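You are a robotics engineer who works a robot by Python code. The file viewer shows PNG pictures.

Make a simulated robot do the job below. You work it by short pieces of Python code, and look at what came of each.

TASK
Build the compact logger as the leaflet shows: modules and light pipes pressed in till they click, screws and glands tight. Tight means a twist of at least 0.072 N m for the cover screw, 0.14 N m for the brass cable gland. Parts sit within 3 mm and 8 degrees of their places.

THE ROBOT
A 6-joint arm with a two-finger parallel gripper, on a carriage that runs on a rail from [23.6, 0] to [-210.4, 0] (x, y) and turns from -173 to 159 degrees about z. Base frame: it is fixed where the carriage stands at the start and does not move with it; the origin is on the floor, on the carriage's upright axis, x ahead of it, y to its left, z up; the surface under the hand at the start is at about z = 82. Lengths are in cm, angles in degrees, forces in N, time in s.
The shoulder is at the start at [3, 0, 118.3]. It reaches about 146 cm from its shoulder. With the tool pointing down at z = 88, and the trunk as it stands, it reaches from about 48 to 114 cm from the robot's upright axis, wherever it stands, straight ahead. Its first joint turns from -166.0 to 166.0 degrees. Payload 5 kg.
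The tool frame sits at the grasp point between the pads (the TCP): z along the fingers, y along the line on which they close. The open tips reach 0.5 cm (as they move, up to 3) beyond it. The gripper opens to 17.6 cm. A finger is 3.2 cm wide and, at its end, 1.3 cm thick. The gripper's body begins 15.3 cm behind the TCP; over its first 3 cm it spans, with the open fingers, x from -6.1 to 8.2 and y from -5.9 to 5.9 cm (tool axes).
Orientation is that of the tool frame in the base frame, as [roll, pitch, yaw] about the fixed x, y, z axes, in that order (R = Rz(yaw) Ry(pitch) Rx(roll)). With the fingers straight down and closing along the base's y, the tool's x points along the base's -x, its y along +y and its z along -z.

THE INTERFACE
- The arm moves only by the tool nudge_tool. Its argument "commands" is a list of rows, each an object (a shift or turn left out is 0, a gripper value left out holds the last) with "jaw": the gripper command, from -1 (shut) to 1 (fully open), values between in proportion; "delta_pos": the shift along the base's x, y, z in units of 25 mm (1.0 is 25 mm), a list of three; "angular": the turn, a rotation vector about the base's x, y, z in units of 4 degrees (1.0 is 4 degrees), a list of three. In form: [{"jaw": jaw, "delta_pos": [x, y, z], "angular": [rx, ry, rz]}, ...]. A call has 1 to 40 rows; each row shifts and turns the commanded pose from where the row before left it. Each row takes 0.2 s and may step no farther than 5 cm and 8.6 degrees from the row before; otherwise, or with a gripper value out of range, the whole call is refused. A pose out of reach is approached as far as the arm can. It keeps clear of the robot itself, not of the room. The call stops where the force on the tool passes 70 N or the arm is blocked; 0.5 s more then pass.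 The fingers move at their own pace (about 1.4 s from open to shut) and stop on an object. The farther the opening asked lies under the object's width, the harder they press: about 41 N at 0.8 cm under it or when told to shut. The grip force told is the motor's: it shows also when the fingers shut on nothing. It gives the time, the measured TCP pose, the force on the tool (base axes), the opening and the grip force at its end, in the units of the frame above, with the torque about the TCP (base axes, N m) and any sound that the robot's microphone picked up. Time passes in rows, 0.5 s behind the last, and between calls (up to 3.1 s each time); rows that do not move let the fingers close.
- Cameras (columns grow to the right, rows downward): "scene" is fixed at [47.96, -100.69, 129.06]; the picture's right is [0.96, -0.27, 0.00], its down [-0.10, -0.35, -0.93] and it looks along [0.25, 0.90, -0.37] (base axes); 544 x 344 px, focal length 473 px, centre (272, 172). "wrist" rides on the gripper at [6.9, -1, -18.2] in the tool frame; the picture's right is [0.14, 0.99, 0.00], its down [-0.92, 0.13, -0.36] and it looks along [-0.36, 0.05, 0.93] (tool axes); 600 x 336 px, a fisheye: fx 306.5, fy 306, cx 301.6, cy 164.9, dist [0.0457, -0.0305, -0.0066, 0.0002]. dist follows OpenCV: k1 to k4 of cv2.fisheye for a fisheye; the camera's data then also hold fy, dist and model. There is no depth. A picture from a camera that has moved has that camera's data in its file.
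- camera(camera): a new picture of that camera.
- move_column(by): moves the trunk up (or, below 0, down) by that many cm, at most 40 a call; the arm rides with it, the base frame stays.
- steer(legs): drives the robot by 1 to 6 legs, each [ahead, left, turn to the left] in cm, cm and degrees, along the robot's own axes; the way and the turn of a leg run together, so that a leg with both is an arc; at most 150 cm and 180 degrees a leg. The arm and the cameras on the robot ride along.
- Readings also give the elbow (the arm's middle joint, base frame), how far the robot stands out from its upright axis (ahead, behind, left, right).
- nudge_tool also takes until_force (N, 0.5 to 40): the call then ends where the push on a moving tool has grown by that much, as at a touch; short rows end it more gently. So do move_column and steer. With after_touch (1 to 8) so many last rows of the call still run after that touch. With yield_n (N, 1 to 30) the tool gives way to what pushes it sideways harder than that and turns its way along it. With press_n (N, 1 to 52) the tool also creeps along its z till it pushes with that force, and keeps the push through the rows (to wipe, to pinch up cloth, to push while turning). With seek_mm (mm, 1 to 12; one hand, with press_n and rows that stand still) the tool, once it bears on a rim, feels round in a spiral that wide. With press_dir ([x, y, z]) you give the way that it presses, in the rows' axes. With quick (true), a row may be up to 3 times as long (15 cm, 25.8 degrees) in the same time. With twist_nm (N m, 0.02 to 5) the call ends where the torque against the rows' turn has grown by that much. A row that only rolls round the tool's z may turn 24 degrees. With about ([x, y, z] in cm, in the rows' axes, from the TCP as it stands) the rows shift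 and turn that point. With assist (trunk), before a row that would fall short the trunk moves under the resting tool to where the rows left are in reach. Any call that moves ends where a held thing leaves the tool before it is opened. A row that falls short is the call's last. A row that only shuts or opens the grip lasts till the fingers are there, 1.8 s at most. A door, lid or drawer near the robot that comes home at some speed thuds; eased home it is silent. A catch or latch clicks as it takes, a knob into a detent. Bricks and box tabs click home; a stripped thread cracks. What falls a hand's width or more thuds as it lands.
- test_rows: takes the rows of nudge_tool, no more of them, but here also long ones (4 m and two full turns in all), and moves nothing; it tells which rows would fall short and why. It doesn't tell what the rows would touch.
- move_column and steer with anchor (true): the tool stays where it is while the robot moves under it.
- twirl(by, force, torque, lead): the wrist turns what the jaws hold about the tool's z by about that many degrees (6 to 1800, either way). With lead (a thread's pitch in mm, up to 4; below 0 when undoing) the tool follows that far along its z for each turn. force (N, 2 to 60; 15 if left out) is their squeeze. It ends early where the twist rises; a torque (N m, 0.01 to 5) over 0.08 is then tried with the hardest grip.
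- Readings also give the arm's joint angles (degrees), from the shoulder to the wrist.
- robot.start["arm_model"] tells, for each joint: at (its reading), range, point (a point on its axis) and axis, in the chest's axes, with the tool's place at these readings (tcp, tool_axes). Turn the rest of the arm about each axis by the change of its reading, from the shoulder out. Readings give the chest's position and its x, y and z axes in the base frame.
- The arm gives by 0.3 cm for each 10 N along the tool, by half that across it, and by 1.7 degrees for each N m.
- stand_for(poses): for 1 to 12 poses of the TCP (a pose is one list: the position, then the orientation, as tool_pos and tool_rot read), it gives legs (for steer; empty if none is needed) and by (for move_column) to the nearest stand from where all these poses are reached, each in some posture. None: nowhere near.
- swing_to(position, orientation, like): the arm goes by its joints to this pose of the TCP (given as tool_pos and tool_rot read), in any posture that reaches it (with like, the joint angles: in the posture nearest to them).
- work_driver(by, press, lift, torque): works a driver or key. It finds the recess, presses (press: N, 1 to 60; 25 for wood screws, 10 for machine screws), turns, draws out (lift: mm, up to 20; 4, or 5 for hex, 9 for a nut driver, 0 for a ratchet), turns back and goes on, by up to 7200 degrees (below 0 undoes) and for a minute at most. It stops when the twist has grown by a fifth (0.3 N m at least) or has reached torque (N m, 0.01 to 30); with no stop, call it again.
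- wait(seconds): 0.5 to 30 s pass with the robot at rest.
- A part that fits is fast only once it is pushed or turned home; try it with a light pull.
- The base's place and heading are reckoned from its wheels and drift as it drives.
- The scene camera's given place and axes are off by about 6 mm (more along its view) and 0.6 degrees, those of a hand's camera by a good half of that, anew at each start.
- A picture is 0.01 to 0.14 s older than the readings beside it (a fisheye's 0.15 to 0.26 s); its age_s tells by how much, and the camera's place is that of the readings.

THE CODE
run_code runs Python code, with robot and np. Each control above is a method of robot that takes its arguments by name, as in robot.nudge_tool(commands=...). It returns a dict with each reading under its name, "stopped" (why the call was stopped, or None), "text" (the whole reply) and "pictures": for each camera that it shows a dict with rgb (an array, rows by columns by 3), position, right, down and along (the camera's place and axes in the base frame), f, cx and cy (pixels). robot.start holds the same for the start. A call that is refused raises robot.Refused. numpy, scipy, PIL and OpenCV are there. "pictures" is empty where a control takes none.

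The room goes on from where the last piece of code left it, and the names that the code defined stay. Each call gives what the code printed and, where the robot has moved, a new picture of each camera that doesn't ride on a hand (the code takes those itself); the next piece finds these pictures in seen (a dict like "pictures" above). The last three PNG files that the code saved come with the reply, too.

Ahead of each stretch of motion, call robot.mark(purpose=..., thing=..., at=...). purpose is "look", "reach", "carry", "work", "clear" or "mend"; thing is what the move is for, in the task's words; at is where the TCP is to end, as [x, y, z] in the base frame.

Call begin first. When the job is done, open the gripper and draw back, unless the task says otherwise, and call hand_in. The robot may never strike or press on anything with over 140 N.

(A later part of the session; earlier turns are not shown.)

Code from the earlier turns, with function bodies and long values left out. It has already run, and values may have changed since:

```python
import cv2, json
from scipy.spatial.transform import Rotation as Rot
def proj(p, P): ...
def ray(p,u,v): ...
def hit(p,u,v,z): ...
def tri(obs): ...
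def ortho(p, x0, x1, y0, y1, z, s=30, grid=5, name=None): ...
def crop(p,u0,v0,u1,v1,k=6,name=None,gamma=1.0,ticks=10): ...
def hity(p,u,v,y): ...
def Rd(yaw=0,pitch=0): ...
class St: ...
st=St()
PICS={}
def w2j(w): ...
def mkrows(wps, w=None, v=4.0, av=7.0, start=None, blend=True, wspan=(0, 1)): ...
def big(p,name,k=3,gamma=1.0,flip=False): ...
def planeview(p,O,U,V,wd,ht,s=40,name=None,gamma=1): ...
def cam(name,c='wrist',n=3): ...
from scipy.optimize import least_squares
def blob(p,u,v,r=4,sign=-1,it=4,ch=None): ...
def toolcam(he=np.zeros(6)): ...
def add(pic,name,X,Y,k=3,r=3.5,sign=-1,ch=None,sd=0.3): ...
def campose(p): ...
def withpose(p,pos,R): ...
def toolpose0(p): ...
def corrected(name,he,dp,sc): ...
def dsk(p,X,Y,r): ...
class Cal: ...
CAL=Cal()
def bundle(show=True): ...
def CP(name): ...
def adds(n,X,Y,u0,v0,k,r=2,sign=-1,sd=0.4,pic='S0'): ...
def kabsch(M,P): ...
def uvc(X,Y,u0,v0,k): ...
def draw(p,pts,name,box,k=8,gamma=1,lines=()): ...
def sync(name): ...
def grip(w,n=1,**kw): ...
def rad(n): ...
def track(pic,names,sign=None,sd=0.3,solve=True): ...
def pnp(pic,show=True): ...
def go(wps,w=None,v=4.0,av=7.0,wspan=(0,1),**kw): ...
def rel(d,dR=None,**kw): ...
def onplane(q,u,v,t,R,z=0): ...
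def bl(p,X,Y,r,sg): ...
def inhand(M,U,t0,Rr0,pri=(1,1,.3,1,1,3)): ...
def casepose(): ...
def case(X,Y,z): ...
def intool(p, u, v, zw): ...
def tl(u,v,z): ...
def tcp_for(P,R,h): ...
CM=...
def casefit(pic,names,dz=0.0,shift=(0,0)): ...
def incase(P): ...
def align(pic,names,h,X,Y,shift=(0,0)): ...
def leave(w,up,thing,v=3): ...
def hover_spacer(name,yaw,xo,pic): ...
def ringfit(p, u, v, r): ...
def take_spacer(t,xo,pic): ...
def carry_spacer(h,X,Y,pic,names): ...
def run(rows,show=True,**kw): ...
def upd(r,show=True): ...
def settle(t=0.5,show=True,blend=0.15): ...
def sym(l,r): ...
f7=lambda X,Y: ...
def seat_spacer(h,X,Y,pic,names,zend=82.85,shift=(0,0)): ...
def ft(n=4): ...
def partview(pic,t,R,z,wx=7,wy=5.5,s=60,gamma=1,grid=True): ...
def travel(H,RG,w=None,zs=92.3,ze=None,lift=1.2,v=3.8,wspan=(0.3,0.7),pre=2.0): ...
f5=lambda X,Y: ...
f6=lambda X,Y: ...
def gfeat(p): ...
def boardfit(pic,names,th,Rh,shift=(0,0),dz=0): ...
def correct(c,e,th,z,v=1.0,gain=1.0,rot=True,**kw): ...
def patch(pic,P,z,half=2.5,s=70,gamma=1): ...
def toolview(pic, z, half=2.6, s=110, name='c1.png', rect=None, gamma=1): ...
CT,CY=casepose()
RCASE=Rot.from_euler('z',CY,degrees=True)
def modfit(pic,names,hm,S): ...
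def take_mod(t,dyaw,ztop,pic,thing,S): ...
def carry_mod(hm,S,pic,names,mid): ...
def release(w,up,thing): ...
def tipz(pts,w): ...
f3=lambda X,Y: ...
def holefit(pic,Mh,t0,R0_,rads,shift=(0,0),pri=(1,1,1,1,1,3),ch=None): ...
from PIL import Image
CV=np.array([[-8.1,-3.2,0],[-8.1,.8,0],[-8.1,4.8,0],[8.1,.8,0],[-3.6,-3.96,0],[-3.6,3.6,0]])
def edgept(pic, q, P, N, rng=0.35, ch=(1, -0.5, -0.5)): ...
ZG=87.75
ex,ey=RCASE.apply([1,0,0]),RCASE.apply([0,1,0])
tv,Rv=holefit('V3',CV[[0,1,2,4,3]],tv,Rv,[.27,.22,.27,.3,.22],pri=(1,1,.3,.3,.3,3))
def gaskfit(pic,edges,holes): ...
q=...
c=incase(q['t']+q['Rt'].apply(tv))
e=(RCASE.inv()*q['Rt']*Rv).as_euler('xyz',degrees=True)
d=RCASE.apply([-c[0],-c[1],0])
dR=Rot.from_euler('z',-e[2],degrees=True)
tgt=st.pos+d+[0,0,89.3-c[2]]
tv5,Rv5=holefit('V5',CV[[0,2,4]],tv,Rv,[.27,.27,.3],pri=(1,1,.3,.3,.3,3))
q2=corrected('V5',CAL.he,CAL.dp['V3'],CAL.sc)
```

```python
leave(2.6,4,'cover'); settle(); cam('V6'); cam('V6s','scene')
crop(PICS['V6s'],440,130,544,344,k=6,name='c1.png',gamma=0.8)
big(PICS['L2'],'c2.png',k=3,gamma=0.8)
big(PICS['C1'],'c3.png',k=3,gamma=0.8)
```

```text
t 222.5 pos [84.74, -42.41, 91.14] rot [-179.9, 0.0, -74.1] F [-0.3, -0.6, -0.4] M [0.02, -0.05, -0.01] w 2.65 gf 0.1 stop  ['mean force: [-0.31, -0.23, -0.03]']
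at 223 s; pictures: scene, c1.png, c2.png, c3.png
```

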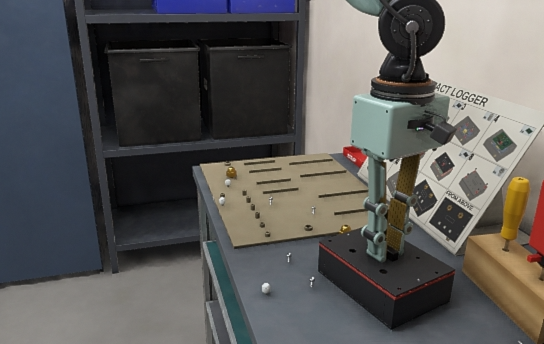

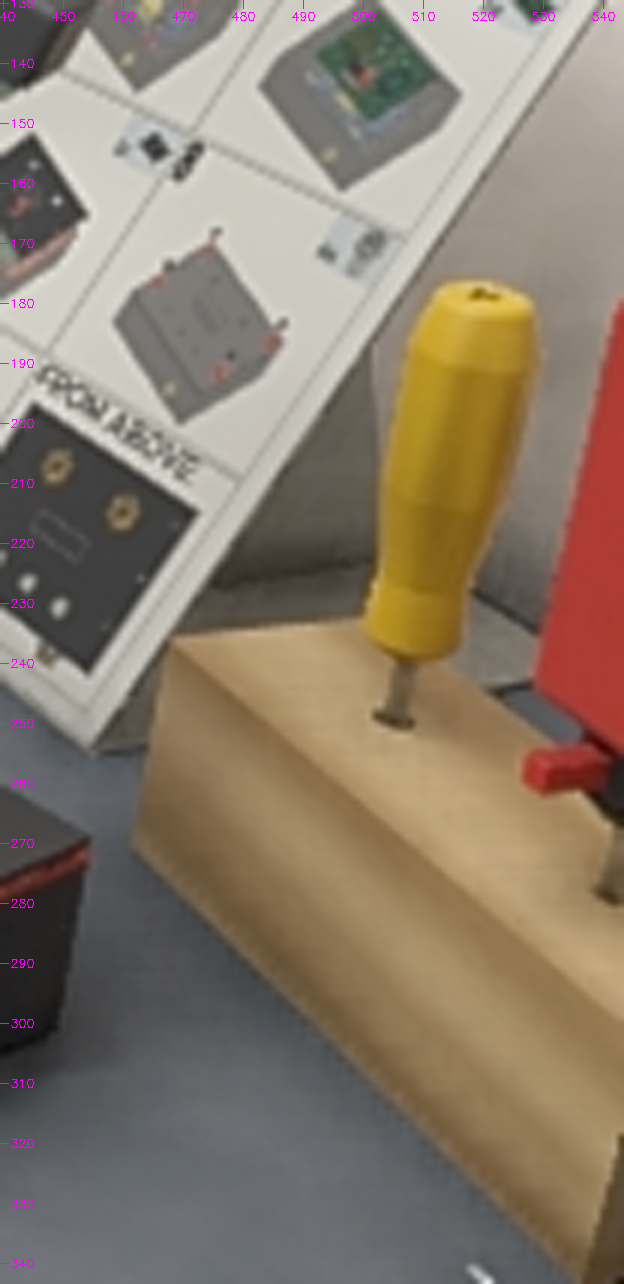

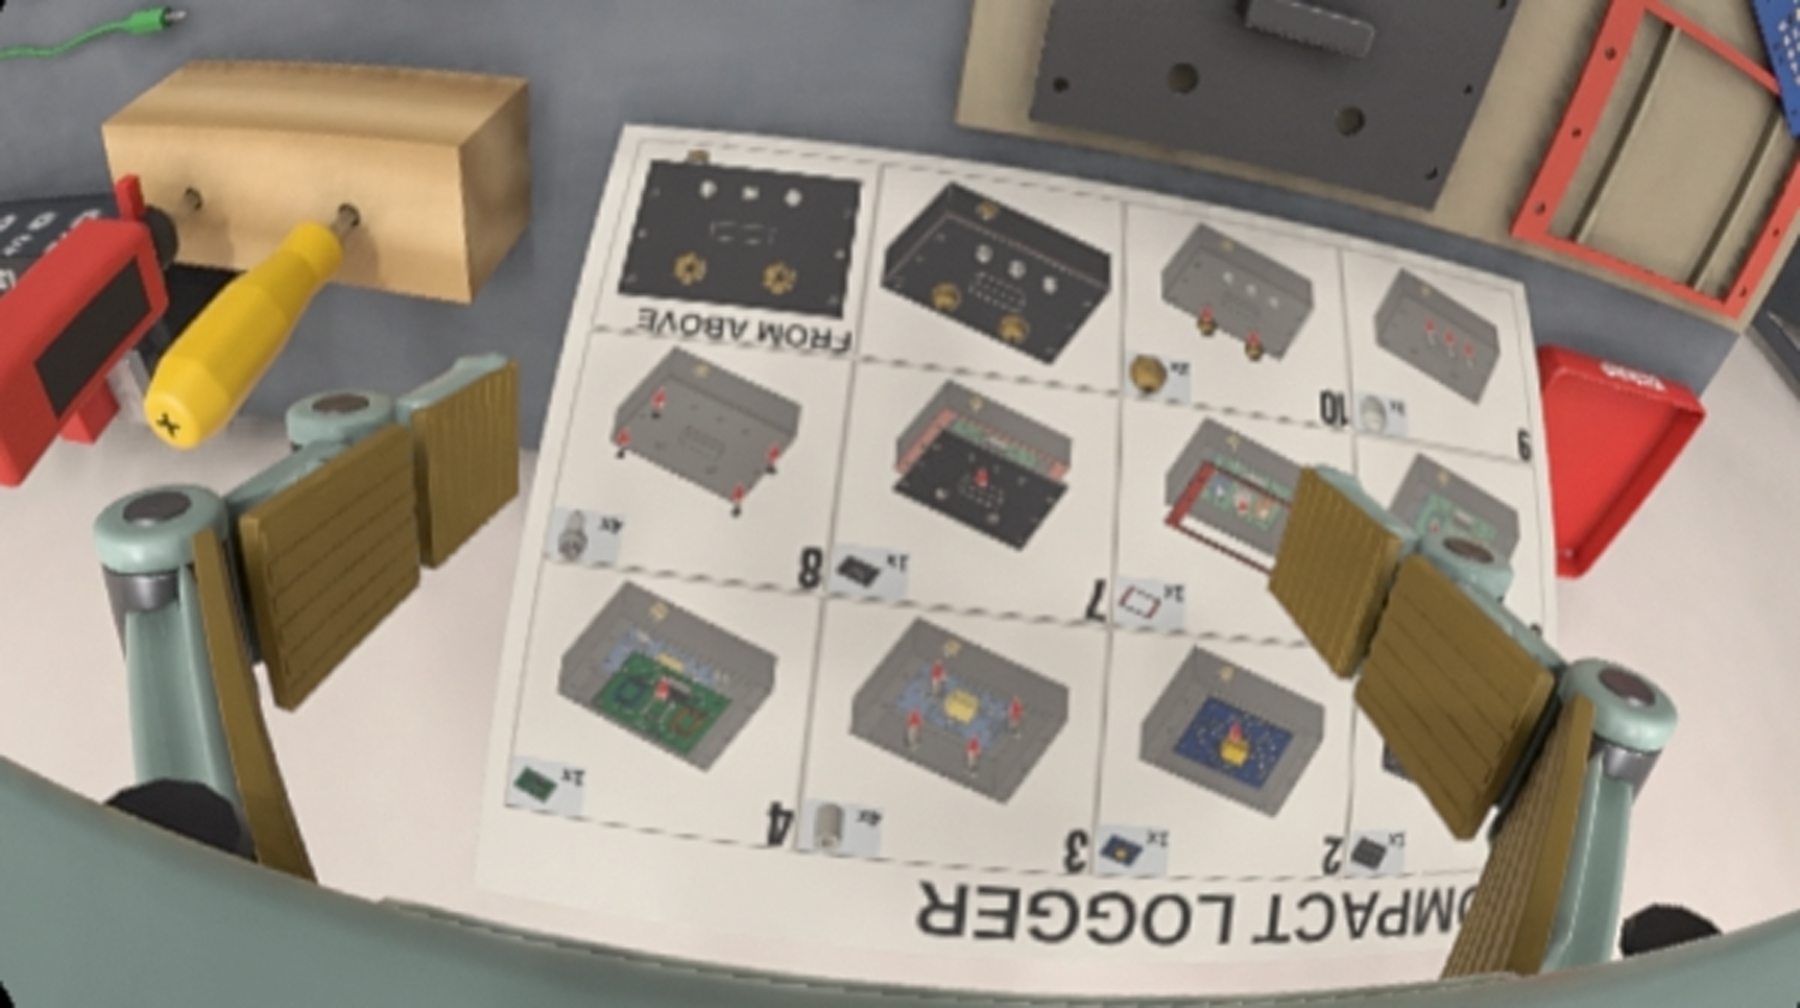

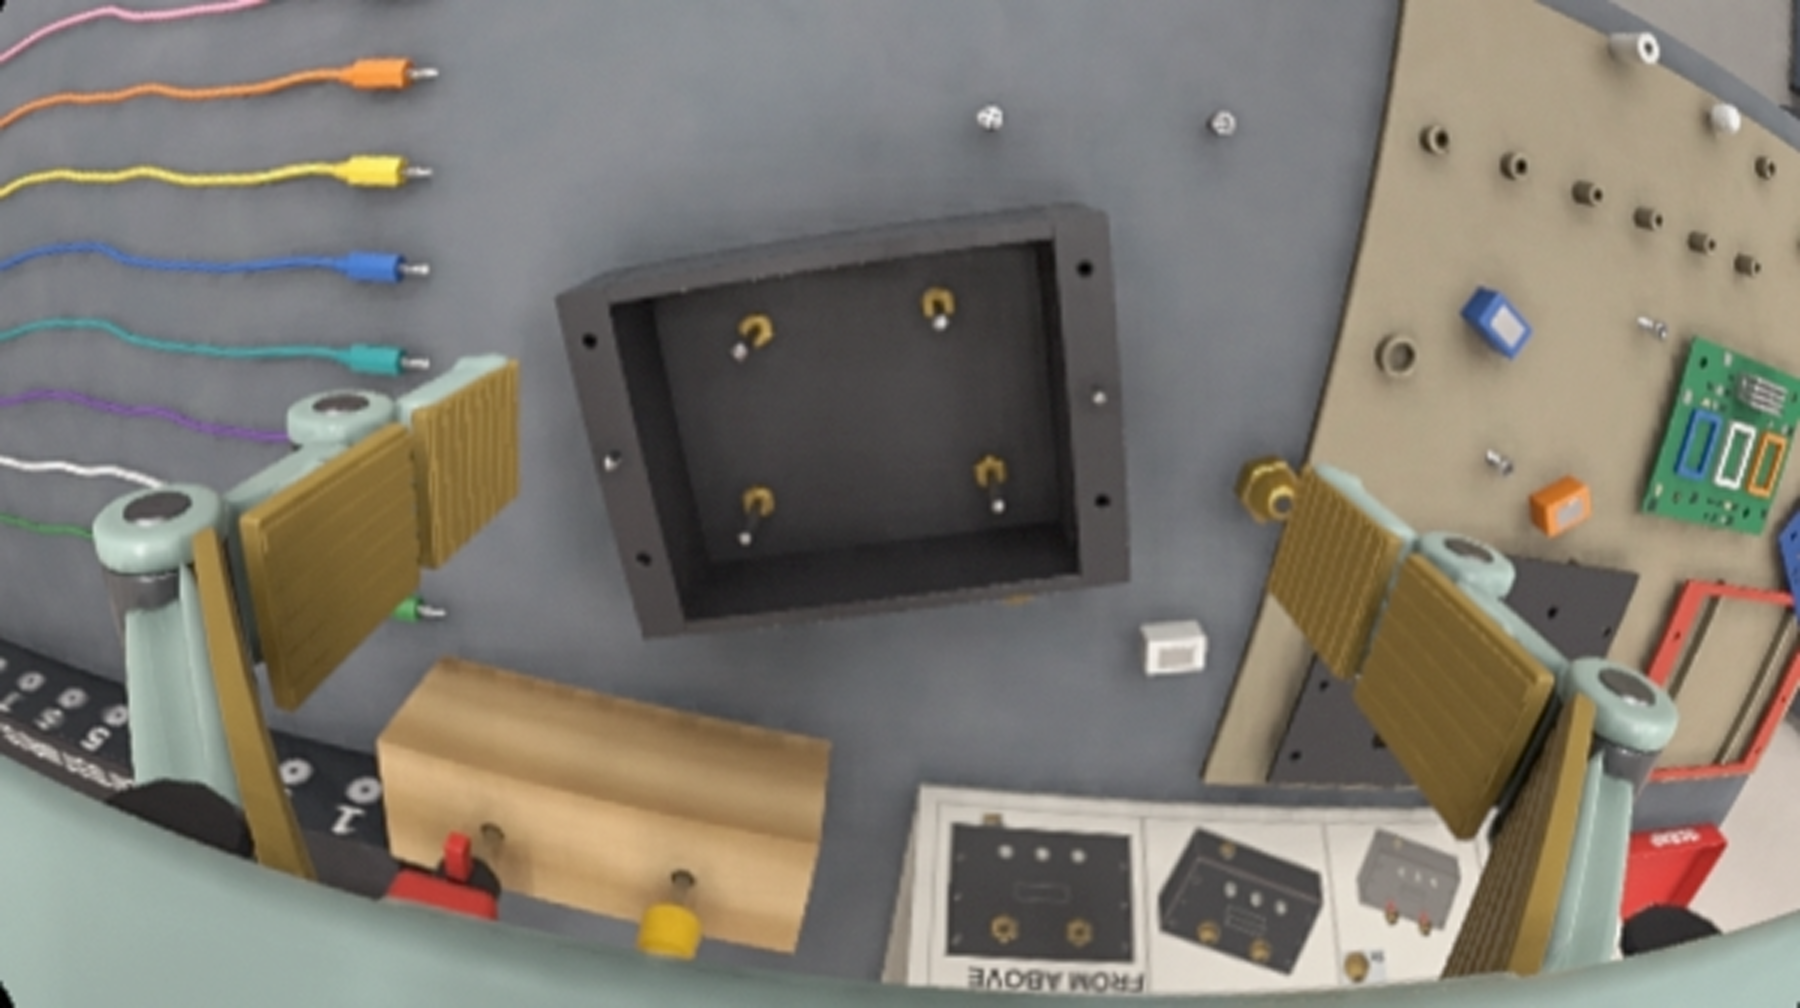

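```python
SG={'s1':(73.0,-38.5,84.0),'s2':(71.3,-29.5,84.0),'s3':(82,-15.3,84.6),'s4':(74.6,-8.2,84.6)}
def vis(n,P):
    q=CP(n); u,v=proj(q,P); d=np.array(P)-q['position']; H,W=q['rgb'].shape[:2]
    return d@q['along']>0 and 8<u<W-8 and 8<v<(275 if W==600 else H-8),u,v,np.linalg.norm(d)
def gallery(P,names,name,h=14,k=8,per=8,mark=True,extra=()):
    ims=[]
    for n in names:
        ok,u,v,d=vis(n,P)
        if not ok: continue
        M=np.array([[1/k,0,u-h+.5/k],[0,1/k,v-h+.5/k]]); im=cv2.warpAffine(PICS[n]['rgb'],M,(2*h*k,2*h*k),flags=cv2.INTER_CUBIC|cv2.WARP_INVERSE_MAP)
        if mark: cv2.drawMarker(im,(h*k,h*k),(255,0,255),cv2.MARKER_CROSS,7,1)
        for E in extra:
            a=(proj(CP(n),E)-[u,v])*k+h*k; cv2.drawMarker(im,tuple(a.round().astype(int).tolist()),(0,255,0),cv2.MARKER_CROSS,5,1)
        cv2.putText(im,'%s %.0f,%.0f d%.0f'%(n,u,v,d),(3,12),0,.45,(0,255,0),1); ims.append(im)
    while len(ims)%per: ims.append(np.zeros_like(ims[0]))
    out=np.vstack([np.hstack(ims[i:i+per]) for i in range(0,len(ims),per)])
    if name: Image.fromarray(out).save(name)
    return out
n1=['C1','M1','A5','A8','D3','E3','E5','F3','G3','G5','H4','O4','U3','U4','K4','K9','V1','V3','V5','V6','V6s','B4','B6','H1']
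gallery(SG['s1'],n1,'c1.png'); gallery(SG['s2'],n1,'c2.png')
n2=['C1','M1','A1','A2','A3','G1','G2','O1','O2','O3','U1','U2','V1','V2','V3','V6s','K1','H1']
Image.fromarray(np.vstack([gallery(SG['s3'],n2,None),gallery(SG['s4'],n2,None)])).save('c3.png')
```

```text
at 223 s; pictures: c1.png, c2.png, c3.png
```

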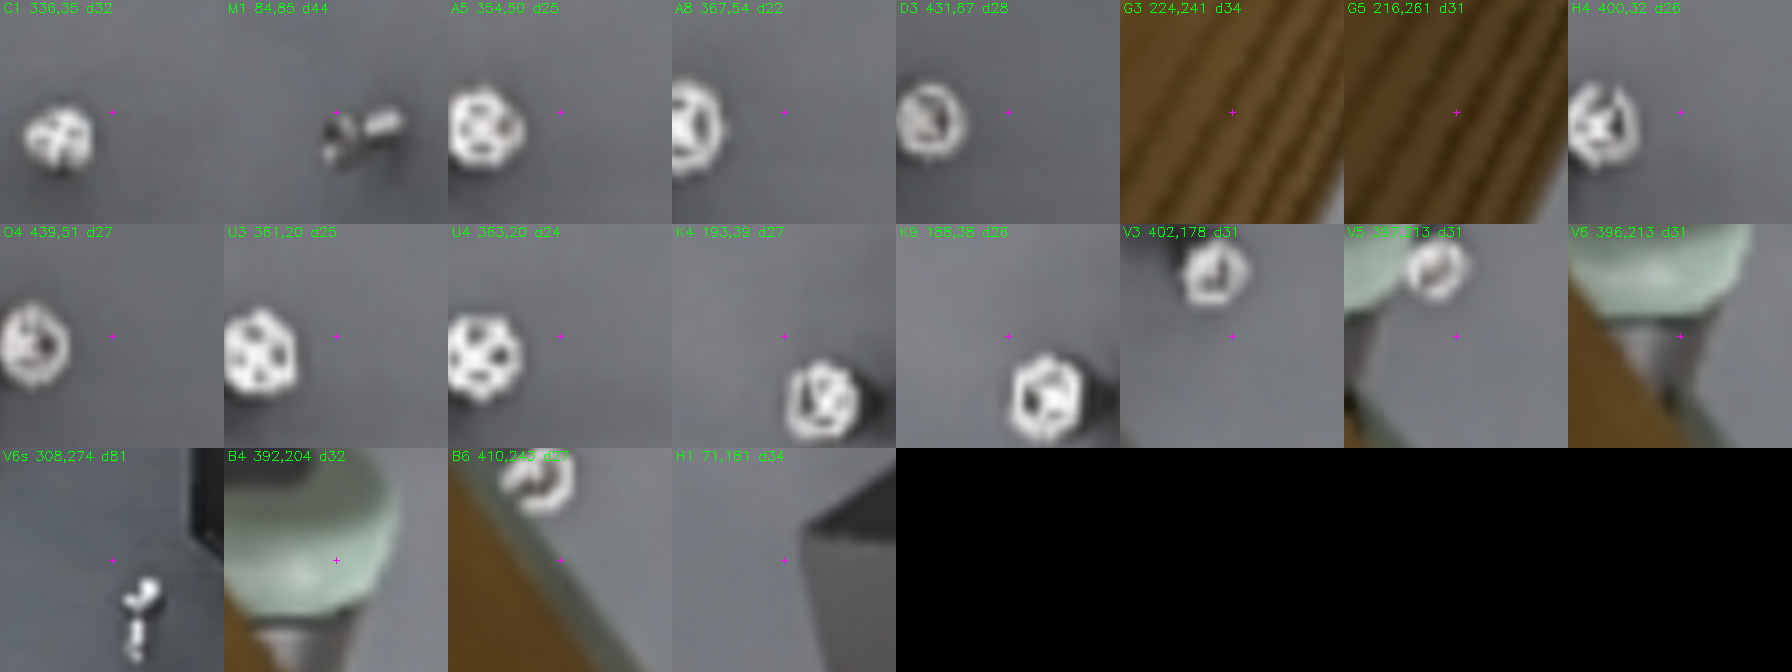

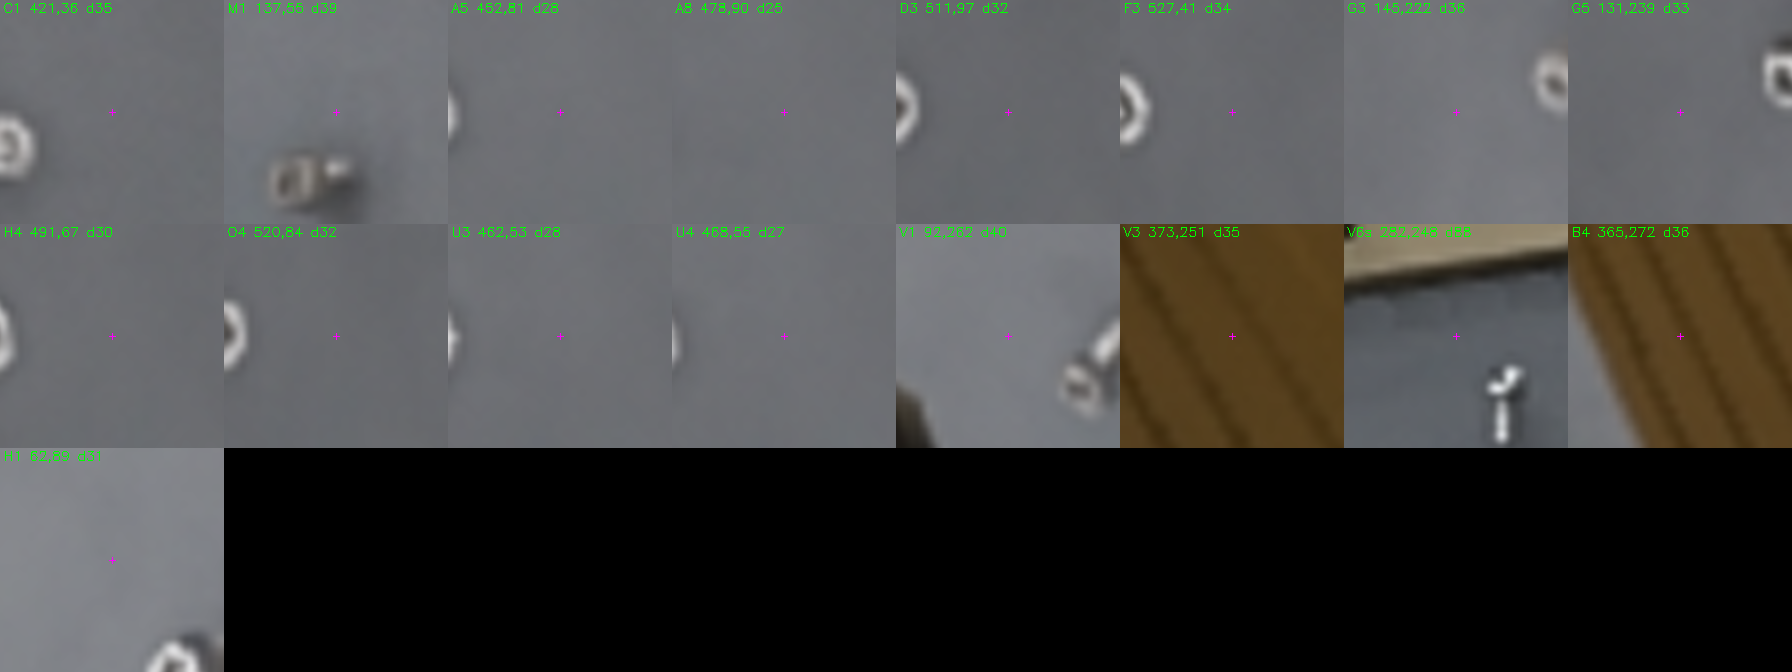

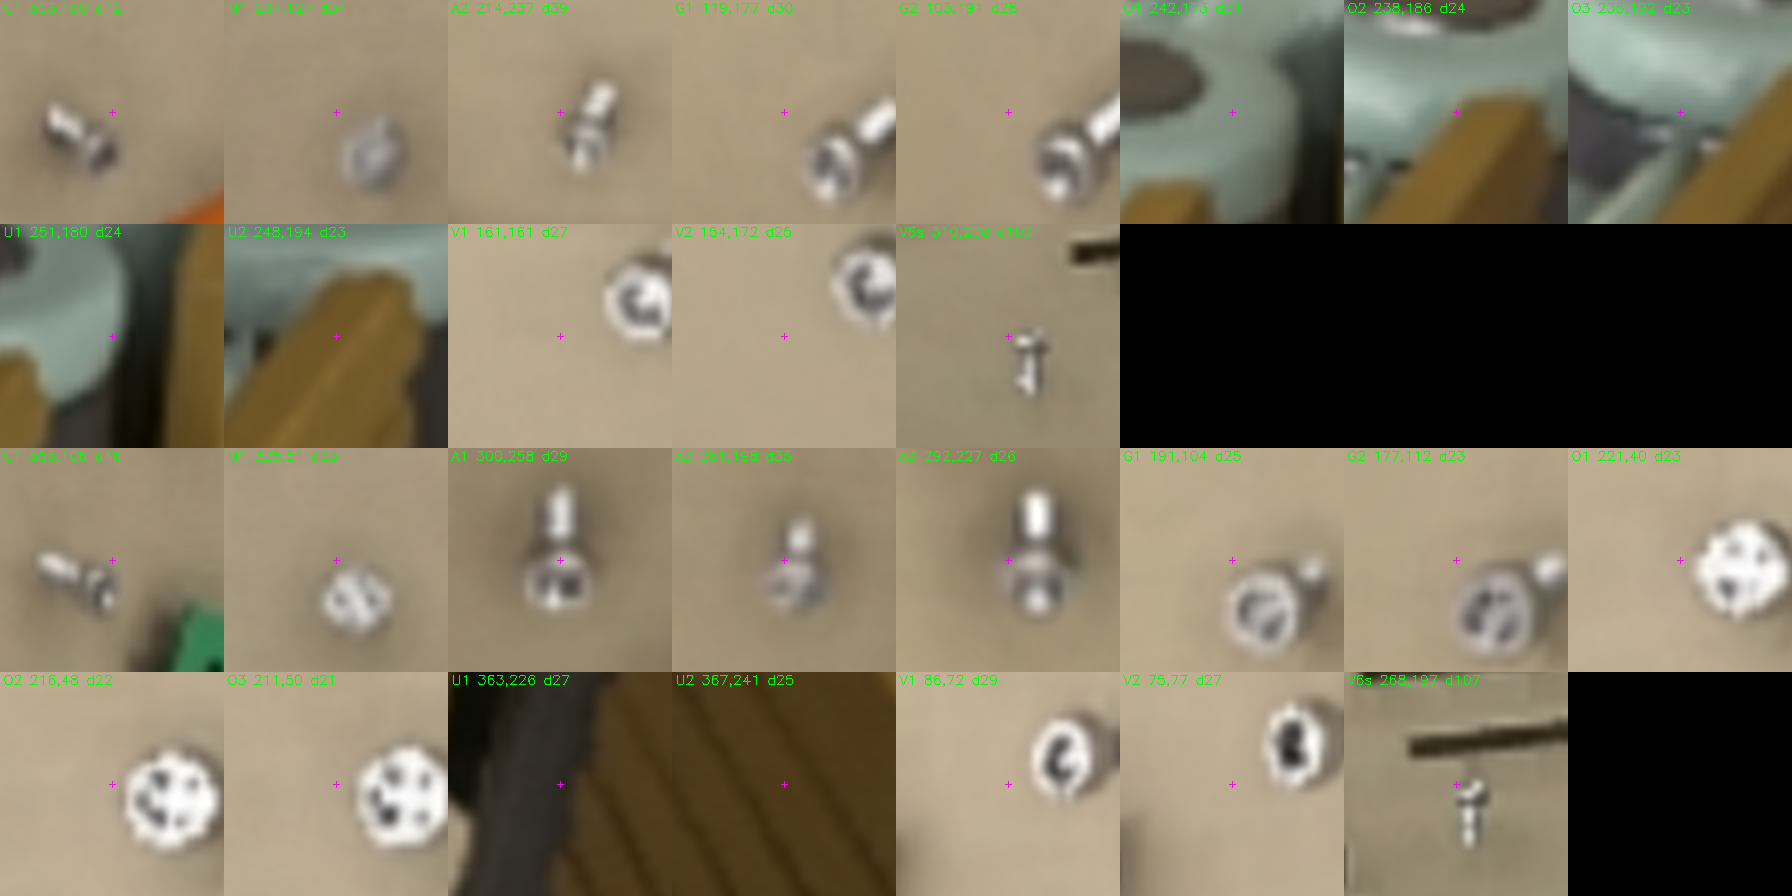

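```python
def gobs(P,n,X,Y,k=8,h=14):
    u,v=proj(CP(n),P); return (CP(n),u+((X%(2*h*k))-h*k)/k,v+((Y%(2*h*k))-h*k)/k)
SH={}
O={'s1':[('C1',59,136),('A5',484,129),('D3',930,120),('H4',1601,125),('O4',32,345),('U3',259,354),('K9',1046,398),('K4',822,399),('V3',1215,272),('V5',1435,267),('M1',338,141)],
's2':[('C1',5,146),('M1',291,181),('G3',1556,81),('V1',1080,391),('H1',172,673-2),('V6s',1505,380)],
's3':[('M1',372,156),('A2',584,152),('G1',831,168),('G2',1062,167),('V1',641,301),('C1',101,154)],
's4':[('M1',357,600),('A1',557,590),('A2',795,588),('A3',1037,590),('G1',1262,613),('G2',1492,616),('O1',1743,568),('O2',171,799),('V1',1062,758),('V2',1294,745)]}
for s in O:
    X,res=tri([gobs(SG[s],*o) for o in O[s]]); SH[s]=X; print(s,X,np.abs(res).max(1))
Image.fromarray(np.vstack([gallery(SH['s1'],['M1','A8','U4','K9','V3','V6s','B6','O5'],None,extra=[SH['s1']-[0,0,d] for d in (.5,1,1.5,2)]),gallery(SH['s2'],['M1','A8','U4','H1','H3','V1','V2','V6s'],None,extra=[SH['s2']-[0,0,d] for d in (.5,1,1.5,2)]),gallery(SH['s3'],['C1','A1','A3','G1','G2','V2','V3','V6s'],None,extra=[SH['s3']-[0,0,d] for d in (.5,1,1.5,2)]),gallery(SH['s4'],['C1','A1','A3','G2','O3','V1','V2','V6s'],None,extra=[SH['s4']-[0,0,d] for d in (.5,1,1.5,2)])])).save('c1.png')
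```

```text
s1 [ 73.43  -39.049  83.456] [0.4  0.32 0.1  0.13 0.09 0.19 0.46 0.33 0.37 0.35 0.18]
s2 [ 72.067 -30.744  83.5  ] [0.17 0.33 0.62 0.41 0.26 0.26]
s3 [ 82.807 -14.929  84.272] [0.33 0.81 0.07 0.36 0.07 0.22]
s4 [75.146 -7.948 84.36 ] [0.21 0.54 0.07 0.32 0.16 0.16 0.86 1.84 0.34 1.44]
at 223 s; pictures: c1.png
```

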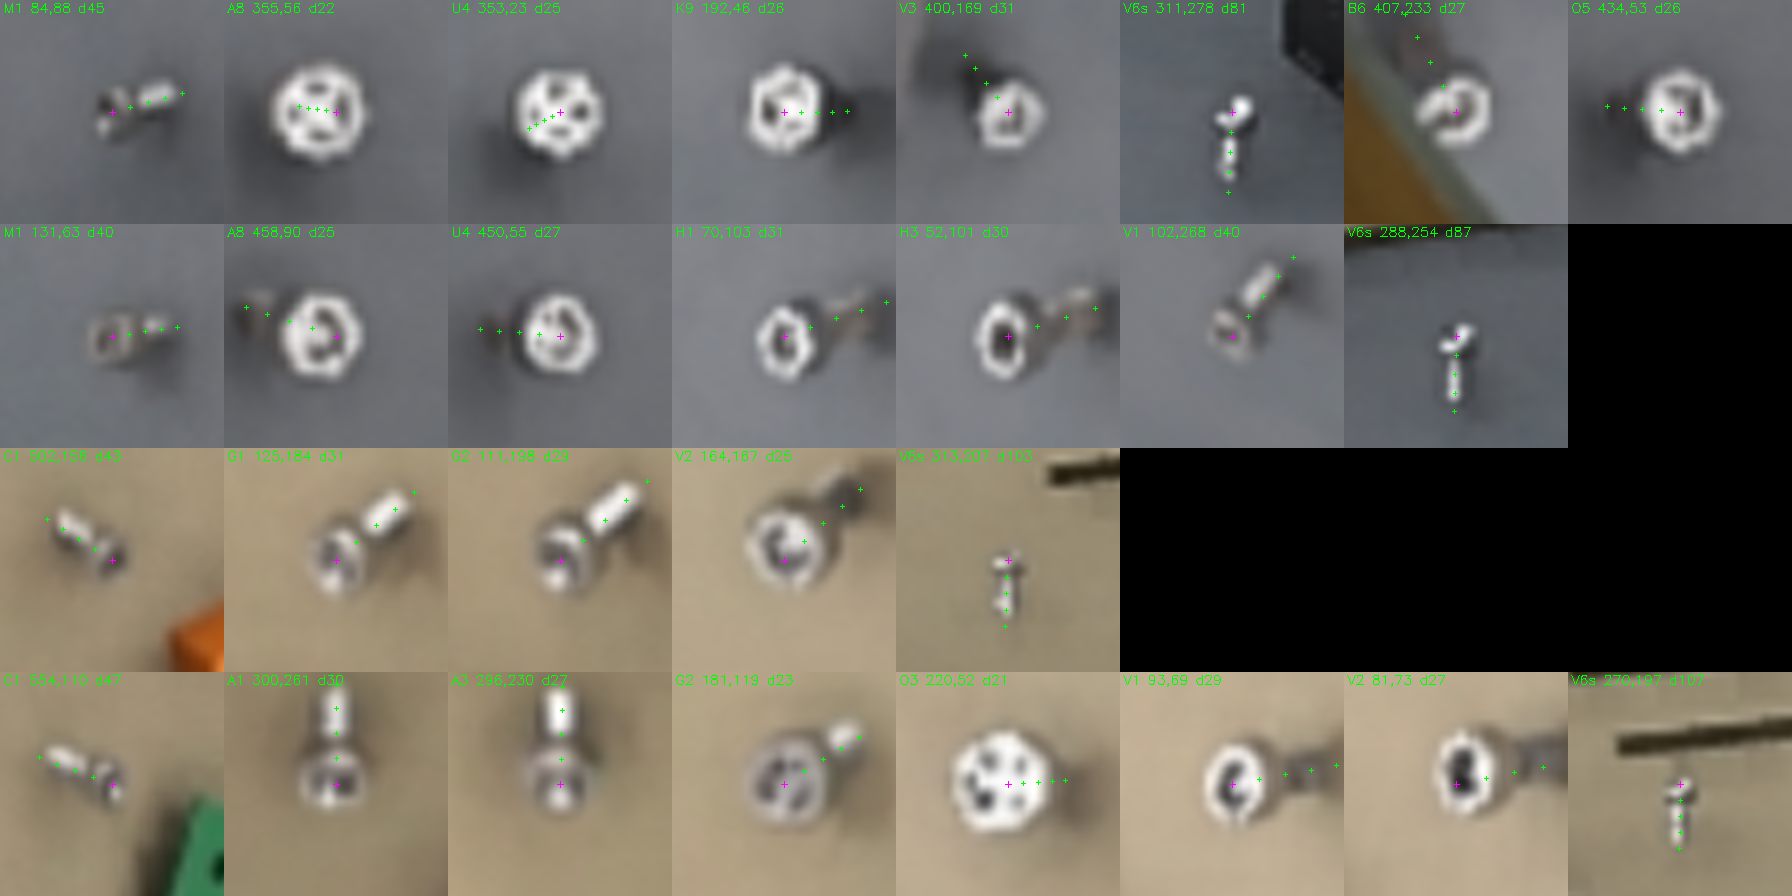

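```python
RS=Rd(CY-90); HX=0.6
def circfit(pic,P,R,r,rng=0.5,q=None,sign=0):
    # centre of a circle of radius r (normal = R z) near P by its radial edge strength
    q=q or CP(pic); g=PICS[pic]['rgb'].astype(np.float32); an=np.radians(np.arange(0,360,10)); U=R.apply(np.c_[np.cos(an),np.sin(an),0*an]); ax,ay=R.apply([1,0,0]),R.apply([0,1,0])
    def sc(dx,dy):
        C=P+dx*ax+dy*ay; a=proj(q,C+U*(r-.05)).astype(np.float32); b=proj(q,C+U*(r+.07)).astype(np.float32)
        d=cv2.remap(g,a[None,:,0],a[None,:,1],cv2.INTER_LINEAR)[0]-cv2.remap(g,b[None,:,0],b[None,:,1],cv2.INTER_LINEAR)[0]
        return np.sqrt(np.linalg.norm(d,axis=1)).mean() if sign==0 else (sign*d.mean(1)).mean()
    b=max((sc(x,y),x,y) for x in np.arange(-rng,rng+.01,.04) for y in np.arange(-rng,rng+.01,.04))
    b=max((sc(b[1]+x,b[2]+y),b[1]+x,b[2]+y) for x in np.arange(-.04,.041,.01) for y in np.arange(-.04,.041,.01))
    return P+b[1]*ax+b[2]*ay,b[0]
def circ(P,R,r): an=np.radians(np.arange(0,361,15)); return P+R.apply(np.c_[np.cos(an),np.sin(an),0*an])*r
I3=Rot.identity()
def showat(pic,q,P,lines=(),pts=(),h=(32,26),k=14,name='c1.png',gamma=1):
    u,v=proj(q,P).round().astype(int); draw(q,pts,name,(max(u-h[0],0),max(v-h[1],0),u+h[0],v+h[1]),k=k,gamma=gamma,lines=lines)
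def look_screw(s,pic):
    cam(pic); q=CP(pic); P,scr=circfit(pic,SH[s],I3,0.39,0.6,sign=1); h=q['Rt'].inv().apply(P-q['t']); print(s,P,'was',SH[s],'in tool',h,scr)
    showat(pic,q,P,[circ(P,I3,.39)],[P-[0,0,1.7]],h=(45,35),k=12); return P,h
ZS=2.87-0.68   # head top below the TCP when gripped
def hover_for(P,R,hx,hz): return P-R.apply([hx,0,hz])
G=hover_for(SH['s1'],RS,HX,ZS); robot.mark(purpose='reach',thing='cover screw',at=G.tolist())
c=st.cmd.copy(); H=G+[0,0,1.6]
go([(c+[0,0,2.0],st.cR),(np.r_[c[:2]+[-2,0.5],93.8],Rd(CY-8)),(np.r_[H[:2]+[1.5,-0.3],93.4],Rd(CY-84)),(np.r_[H[:2],91.5],RS),(H,RS)],w=2.4,v=3.2,wspan=(0.3,0.6)); settle()
P,h=look_screw('s1','X1'); big(PICS['X1'],'c2.png')
```

```text
t 226.4 pos [74.17, -38.89, 87.34] rot [-179.8, 0.1, -164.3] F [-0.2, 0.0, 0.3] M [-0.05, -0.03, 0.04] w 2.37 gf 0.0 stop  []
t 226.9 pos [74.19, -38.93, 87.31] rot [-179.7, 0.1, -164.2] F [0.0, 0.1, -0.4] M [0.01, 0.01, -0.02] w 2.37 gf 0.0 stop  ['mean force: [-0.1, 0.01, -0.24]']
s1 [ 73.48  -39.119  83.456] was [ 73.43  -39.049  83.456] in tool [ 0.769 -0.004  3.815] 16.009676
at 227 s; pictures: scene, c1.png, c2.png
```

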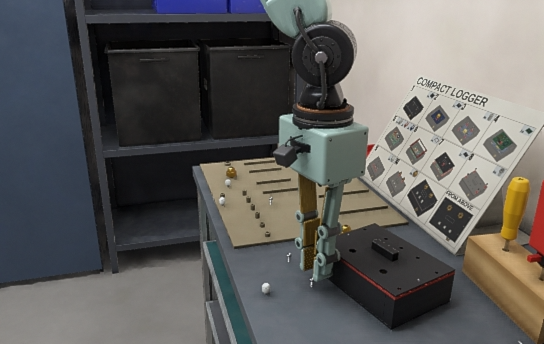

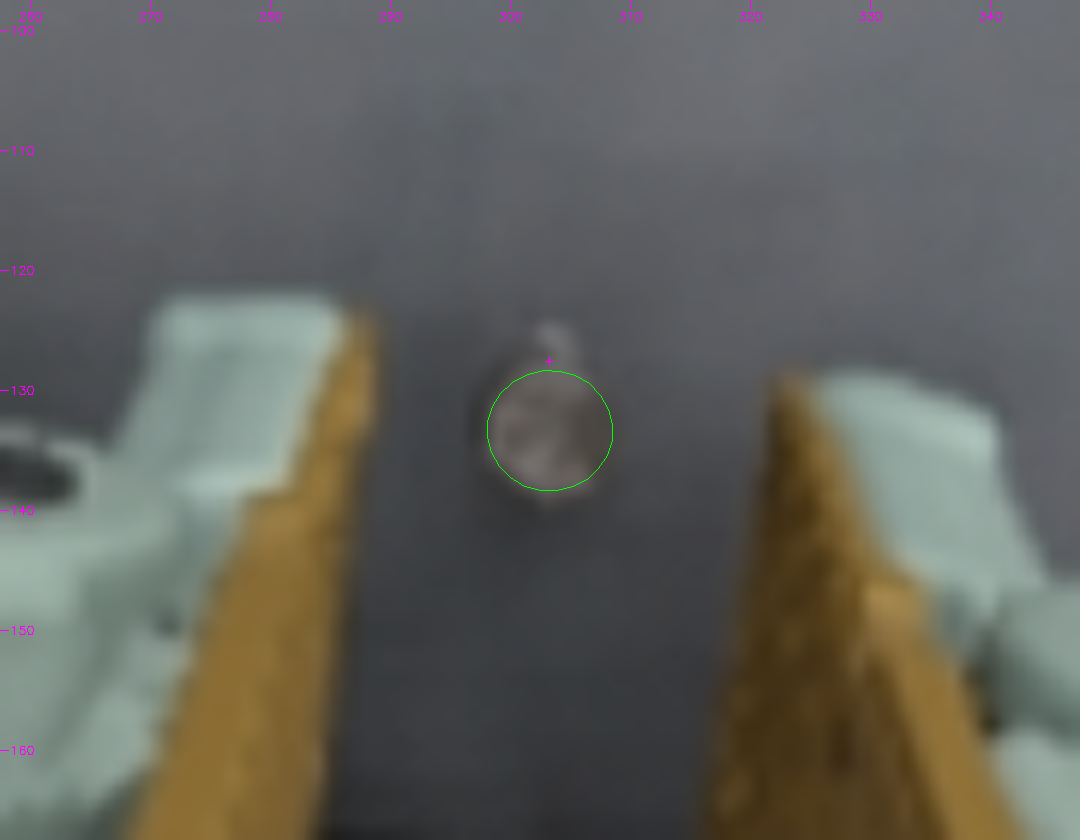

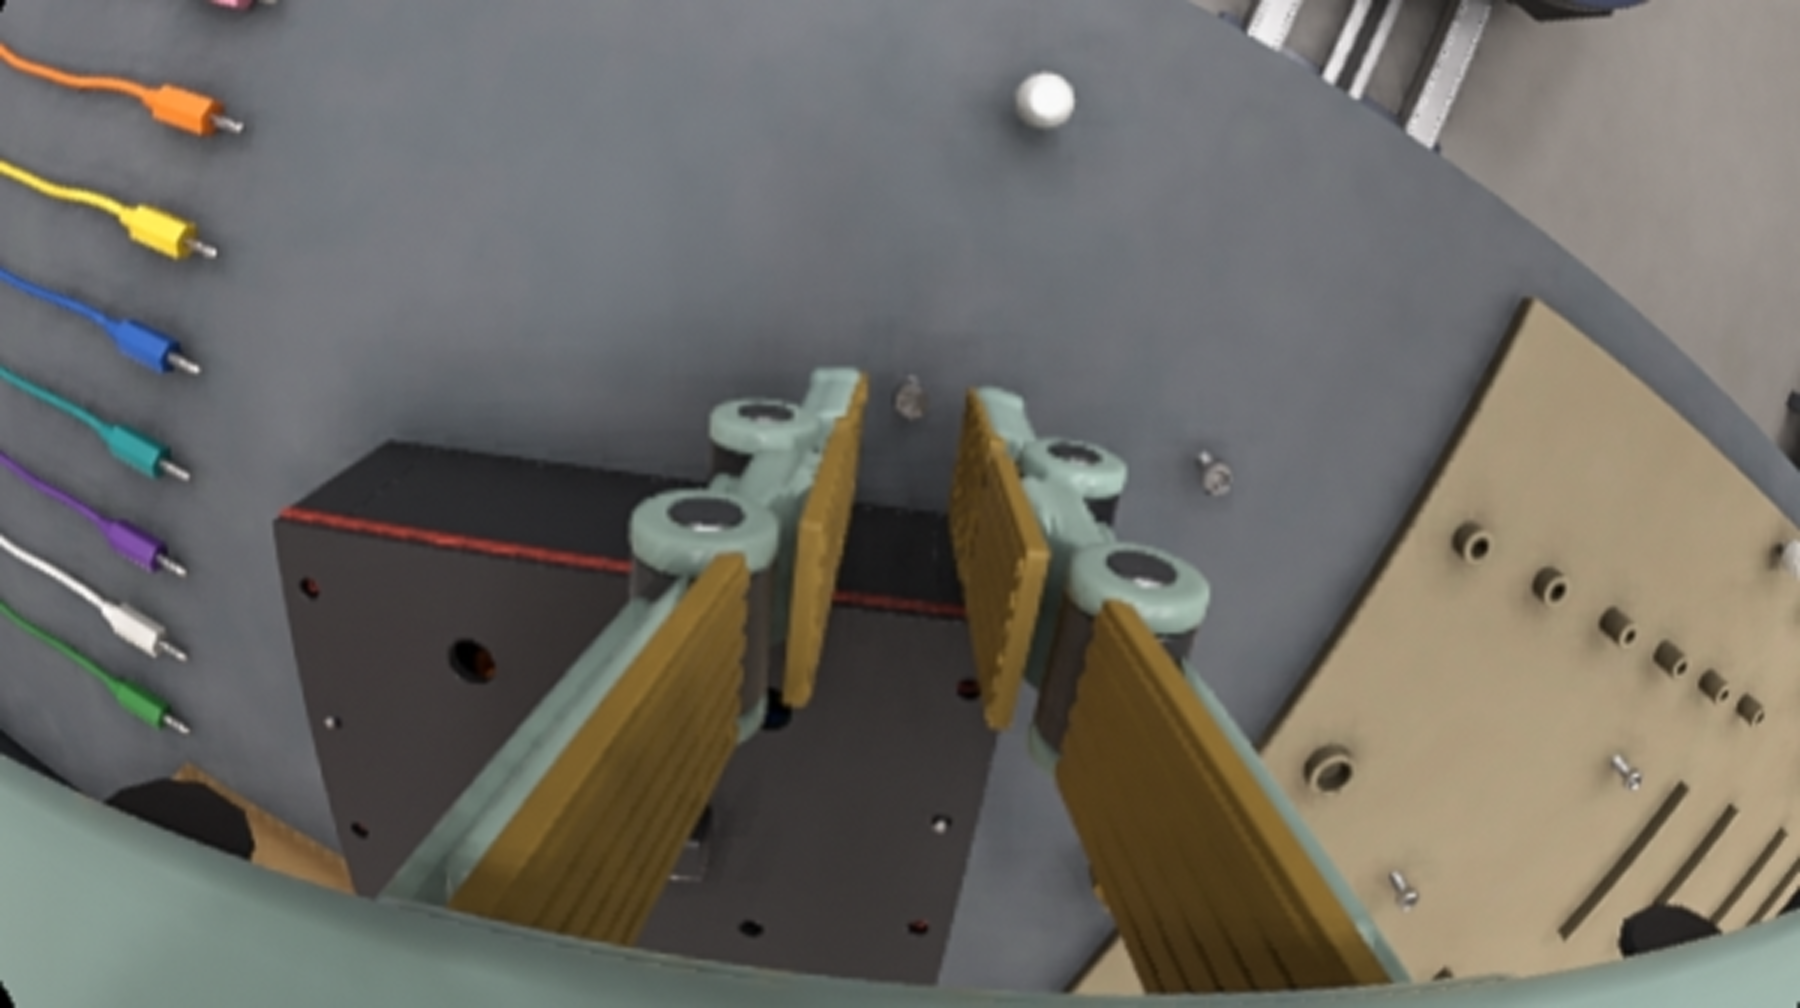

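```python
def descend(h,hx,hz,w=None,gain=0.8,v=0.9,f=5):
    d=st.R.apply([(h[0]-hx)*gain,h[1]*gain,0]); z=st.pos[2]-(h[2]-hz)
    go([(np.r_[(st.cmd+d)[:2],st.cmd[2]*0.65+z*0.35],st.cR),(np.r_[(st.cmd+d)[:2],z],st.cR)],v=v,w=w,until_force=f,show=False); return settle()
descend(h,0.55,ZS,w=1.9)
P,h=look_screw('s1','X2')
```

```text
t 228.6 pos [73.92, -38.92, 85.64] rot [-179.8, 0.1, -164.2] F [0.2, 0.2, -1.2] M [-0.04, -0.01, -0.01] w 1.85 gf 0.1 stop  ['mean force: [0.04, -0.03, 0.34]']
s1 [ 73.4   -39.159  83.456] was [ 73.43  -39.049  83.456] in tool [0.598 0.003 2.202] 20.138363
at 229 s; pictures: scene, c1.png
```

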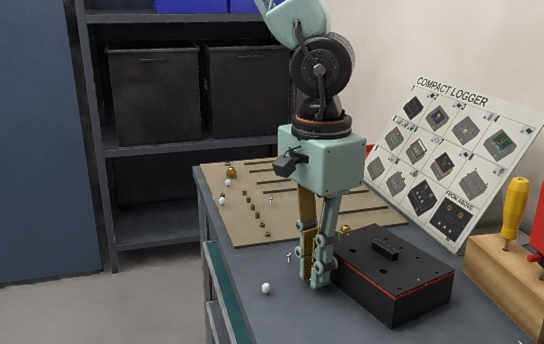

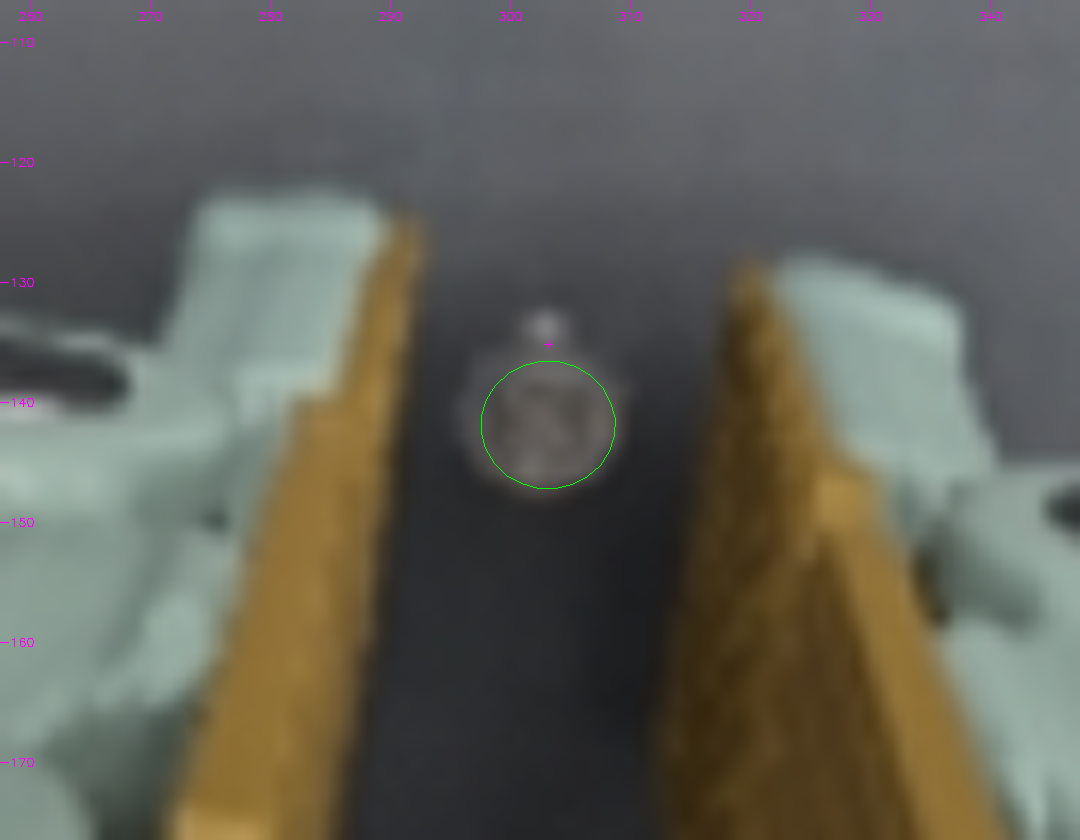

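```python
run([dict(jaw=w2j(1.5),delta_pos=[0,0,-0.15/2.5],angular=[0,0,0])],show=False); grip(0.2); settle()
cam('X3'); q=CP('X3'); P=q['t']+q['Rt'].apply([0.6,0,2.05]); showat('X3',q,P,[circ(P,I3,.39)],[P-[0,0,1.7]],h=(30,25),k=18,gamma=0.7)
```

```text
t 229.9 pos [73.85, -38.82, 85.55] rot [-179.7, 0.1, -164.2] F [1.0, -0.3, -1.3] M [-0.03, -0.03, -0.02] w 0.87 gf 40.8 stop  ['mean force: [-0.27, -0.32, -0.16]']
t 230.4 pos [73.85, -38.82, 85.55] rot [-179.8, 0.1, -164.2] F [-0.4, -0.7, -0.5] M [-0.01, 0.01, -0.03] w 0.87 gf 40.7 stop  ['mean force: [0.04, 0.0, -0.08]']
at 230 s; pictures: scene, c1.png
```

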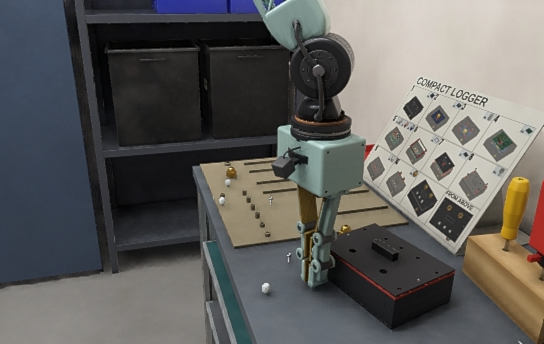

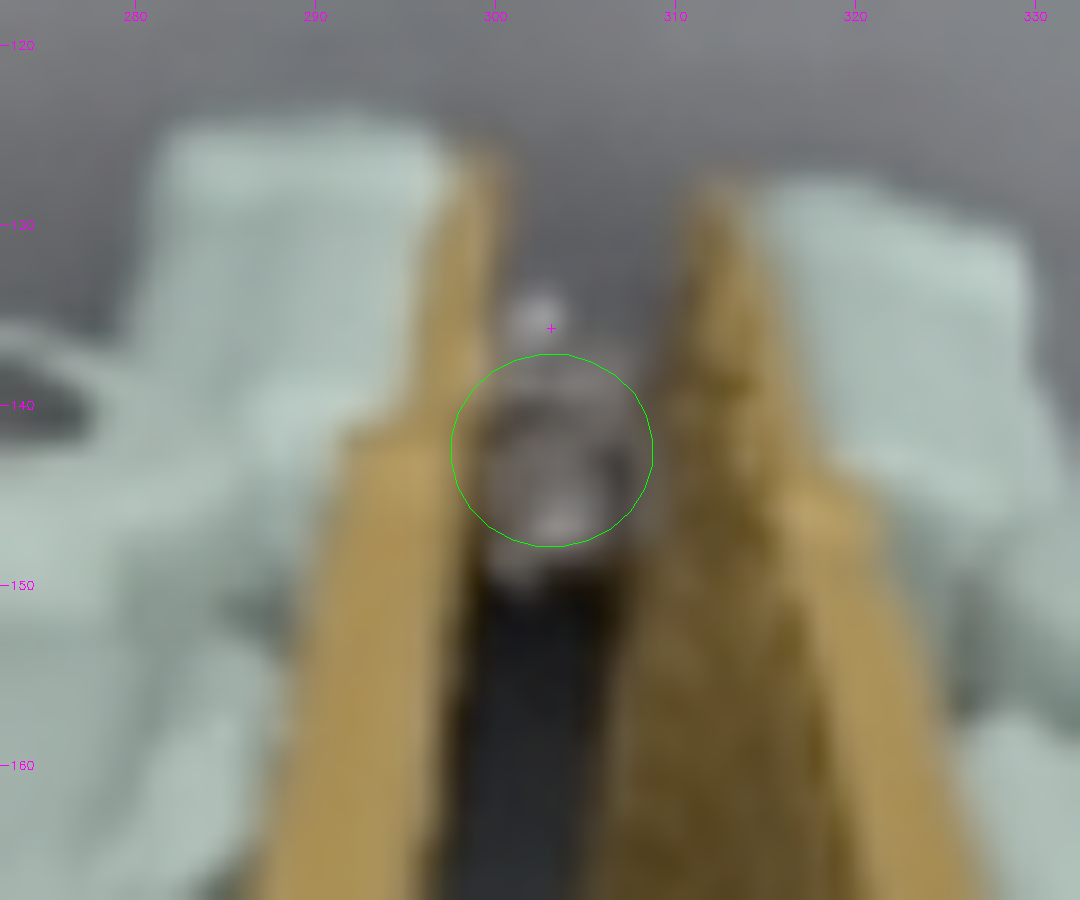

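```python
ZC=88.1
tc=toolcam(CAL.he)
th=tl(302.6,136.5,3.8); print(th)
for n in ('h1','h2','h3','h4'): CM[n]=CM[n][:2]+(ZC,)
def carry_to(P,th,R,thing,up=0.6,zs=92.7,final=-0.5):
    G=P-R.apply(th); robot.mark(purpose='carry',thing=thing,at=(G+[0,0,final]).tolist())
    c=st.cmd.copy(); H=G+[0,0,up]; a=np.r_[c[:2],max(zs-0.6,c[2]+1)]; u=H-a; u[2]=0; L=np.linalg.norm(u); u/=L; k=min(2.5,L/3); zt=max(zs+1.2,H[2]+1.3)
    go([(a,st.cR),(np.r_[(a+u*k)[:2],zt],st.cR),(np.r_[(H-u*k)[:2],zt],R),(H+[0,0,0.7],R),(H,R)],v=3.0,show=False); return settle()
carry_to(case(*CM['h3']),th,RS,'cover screw')
cam('X4'); q=CP('X4'); big(PICS['X4'],'c2.png',gamma=0.7)
Pt=q['t']+q['Rt'].apply(th); print(incase(Pt))
showat('X4',q,Pt,[circ(case(*CM['h3']),I3,.27)],[Pt],h=(30,25),k=18,gamma=0.7)
```

```text
[ 0.528 -0.026  3.8  ]
t 233.4 pos [82.68, -51.28, 92.5] rot [-179.7, 0.1, -164.2] F [-1.1, 0.1, 0.8] M [-0.01, 0.01, 0.0] w 0.87 gf 41.0 stop  ['mean force: [0.12, 0.22, -0.13]']
[-8.236  4.687 88.664]
at 233 s; pictures: scene, c2.png, c1.png
```

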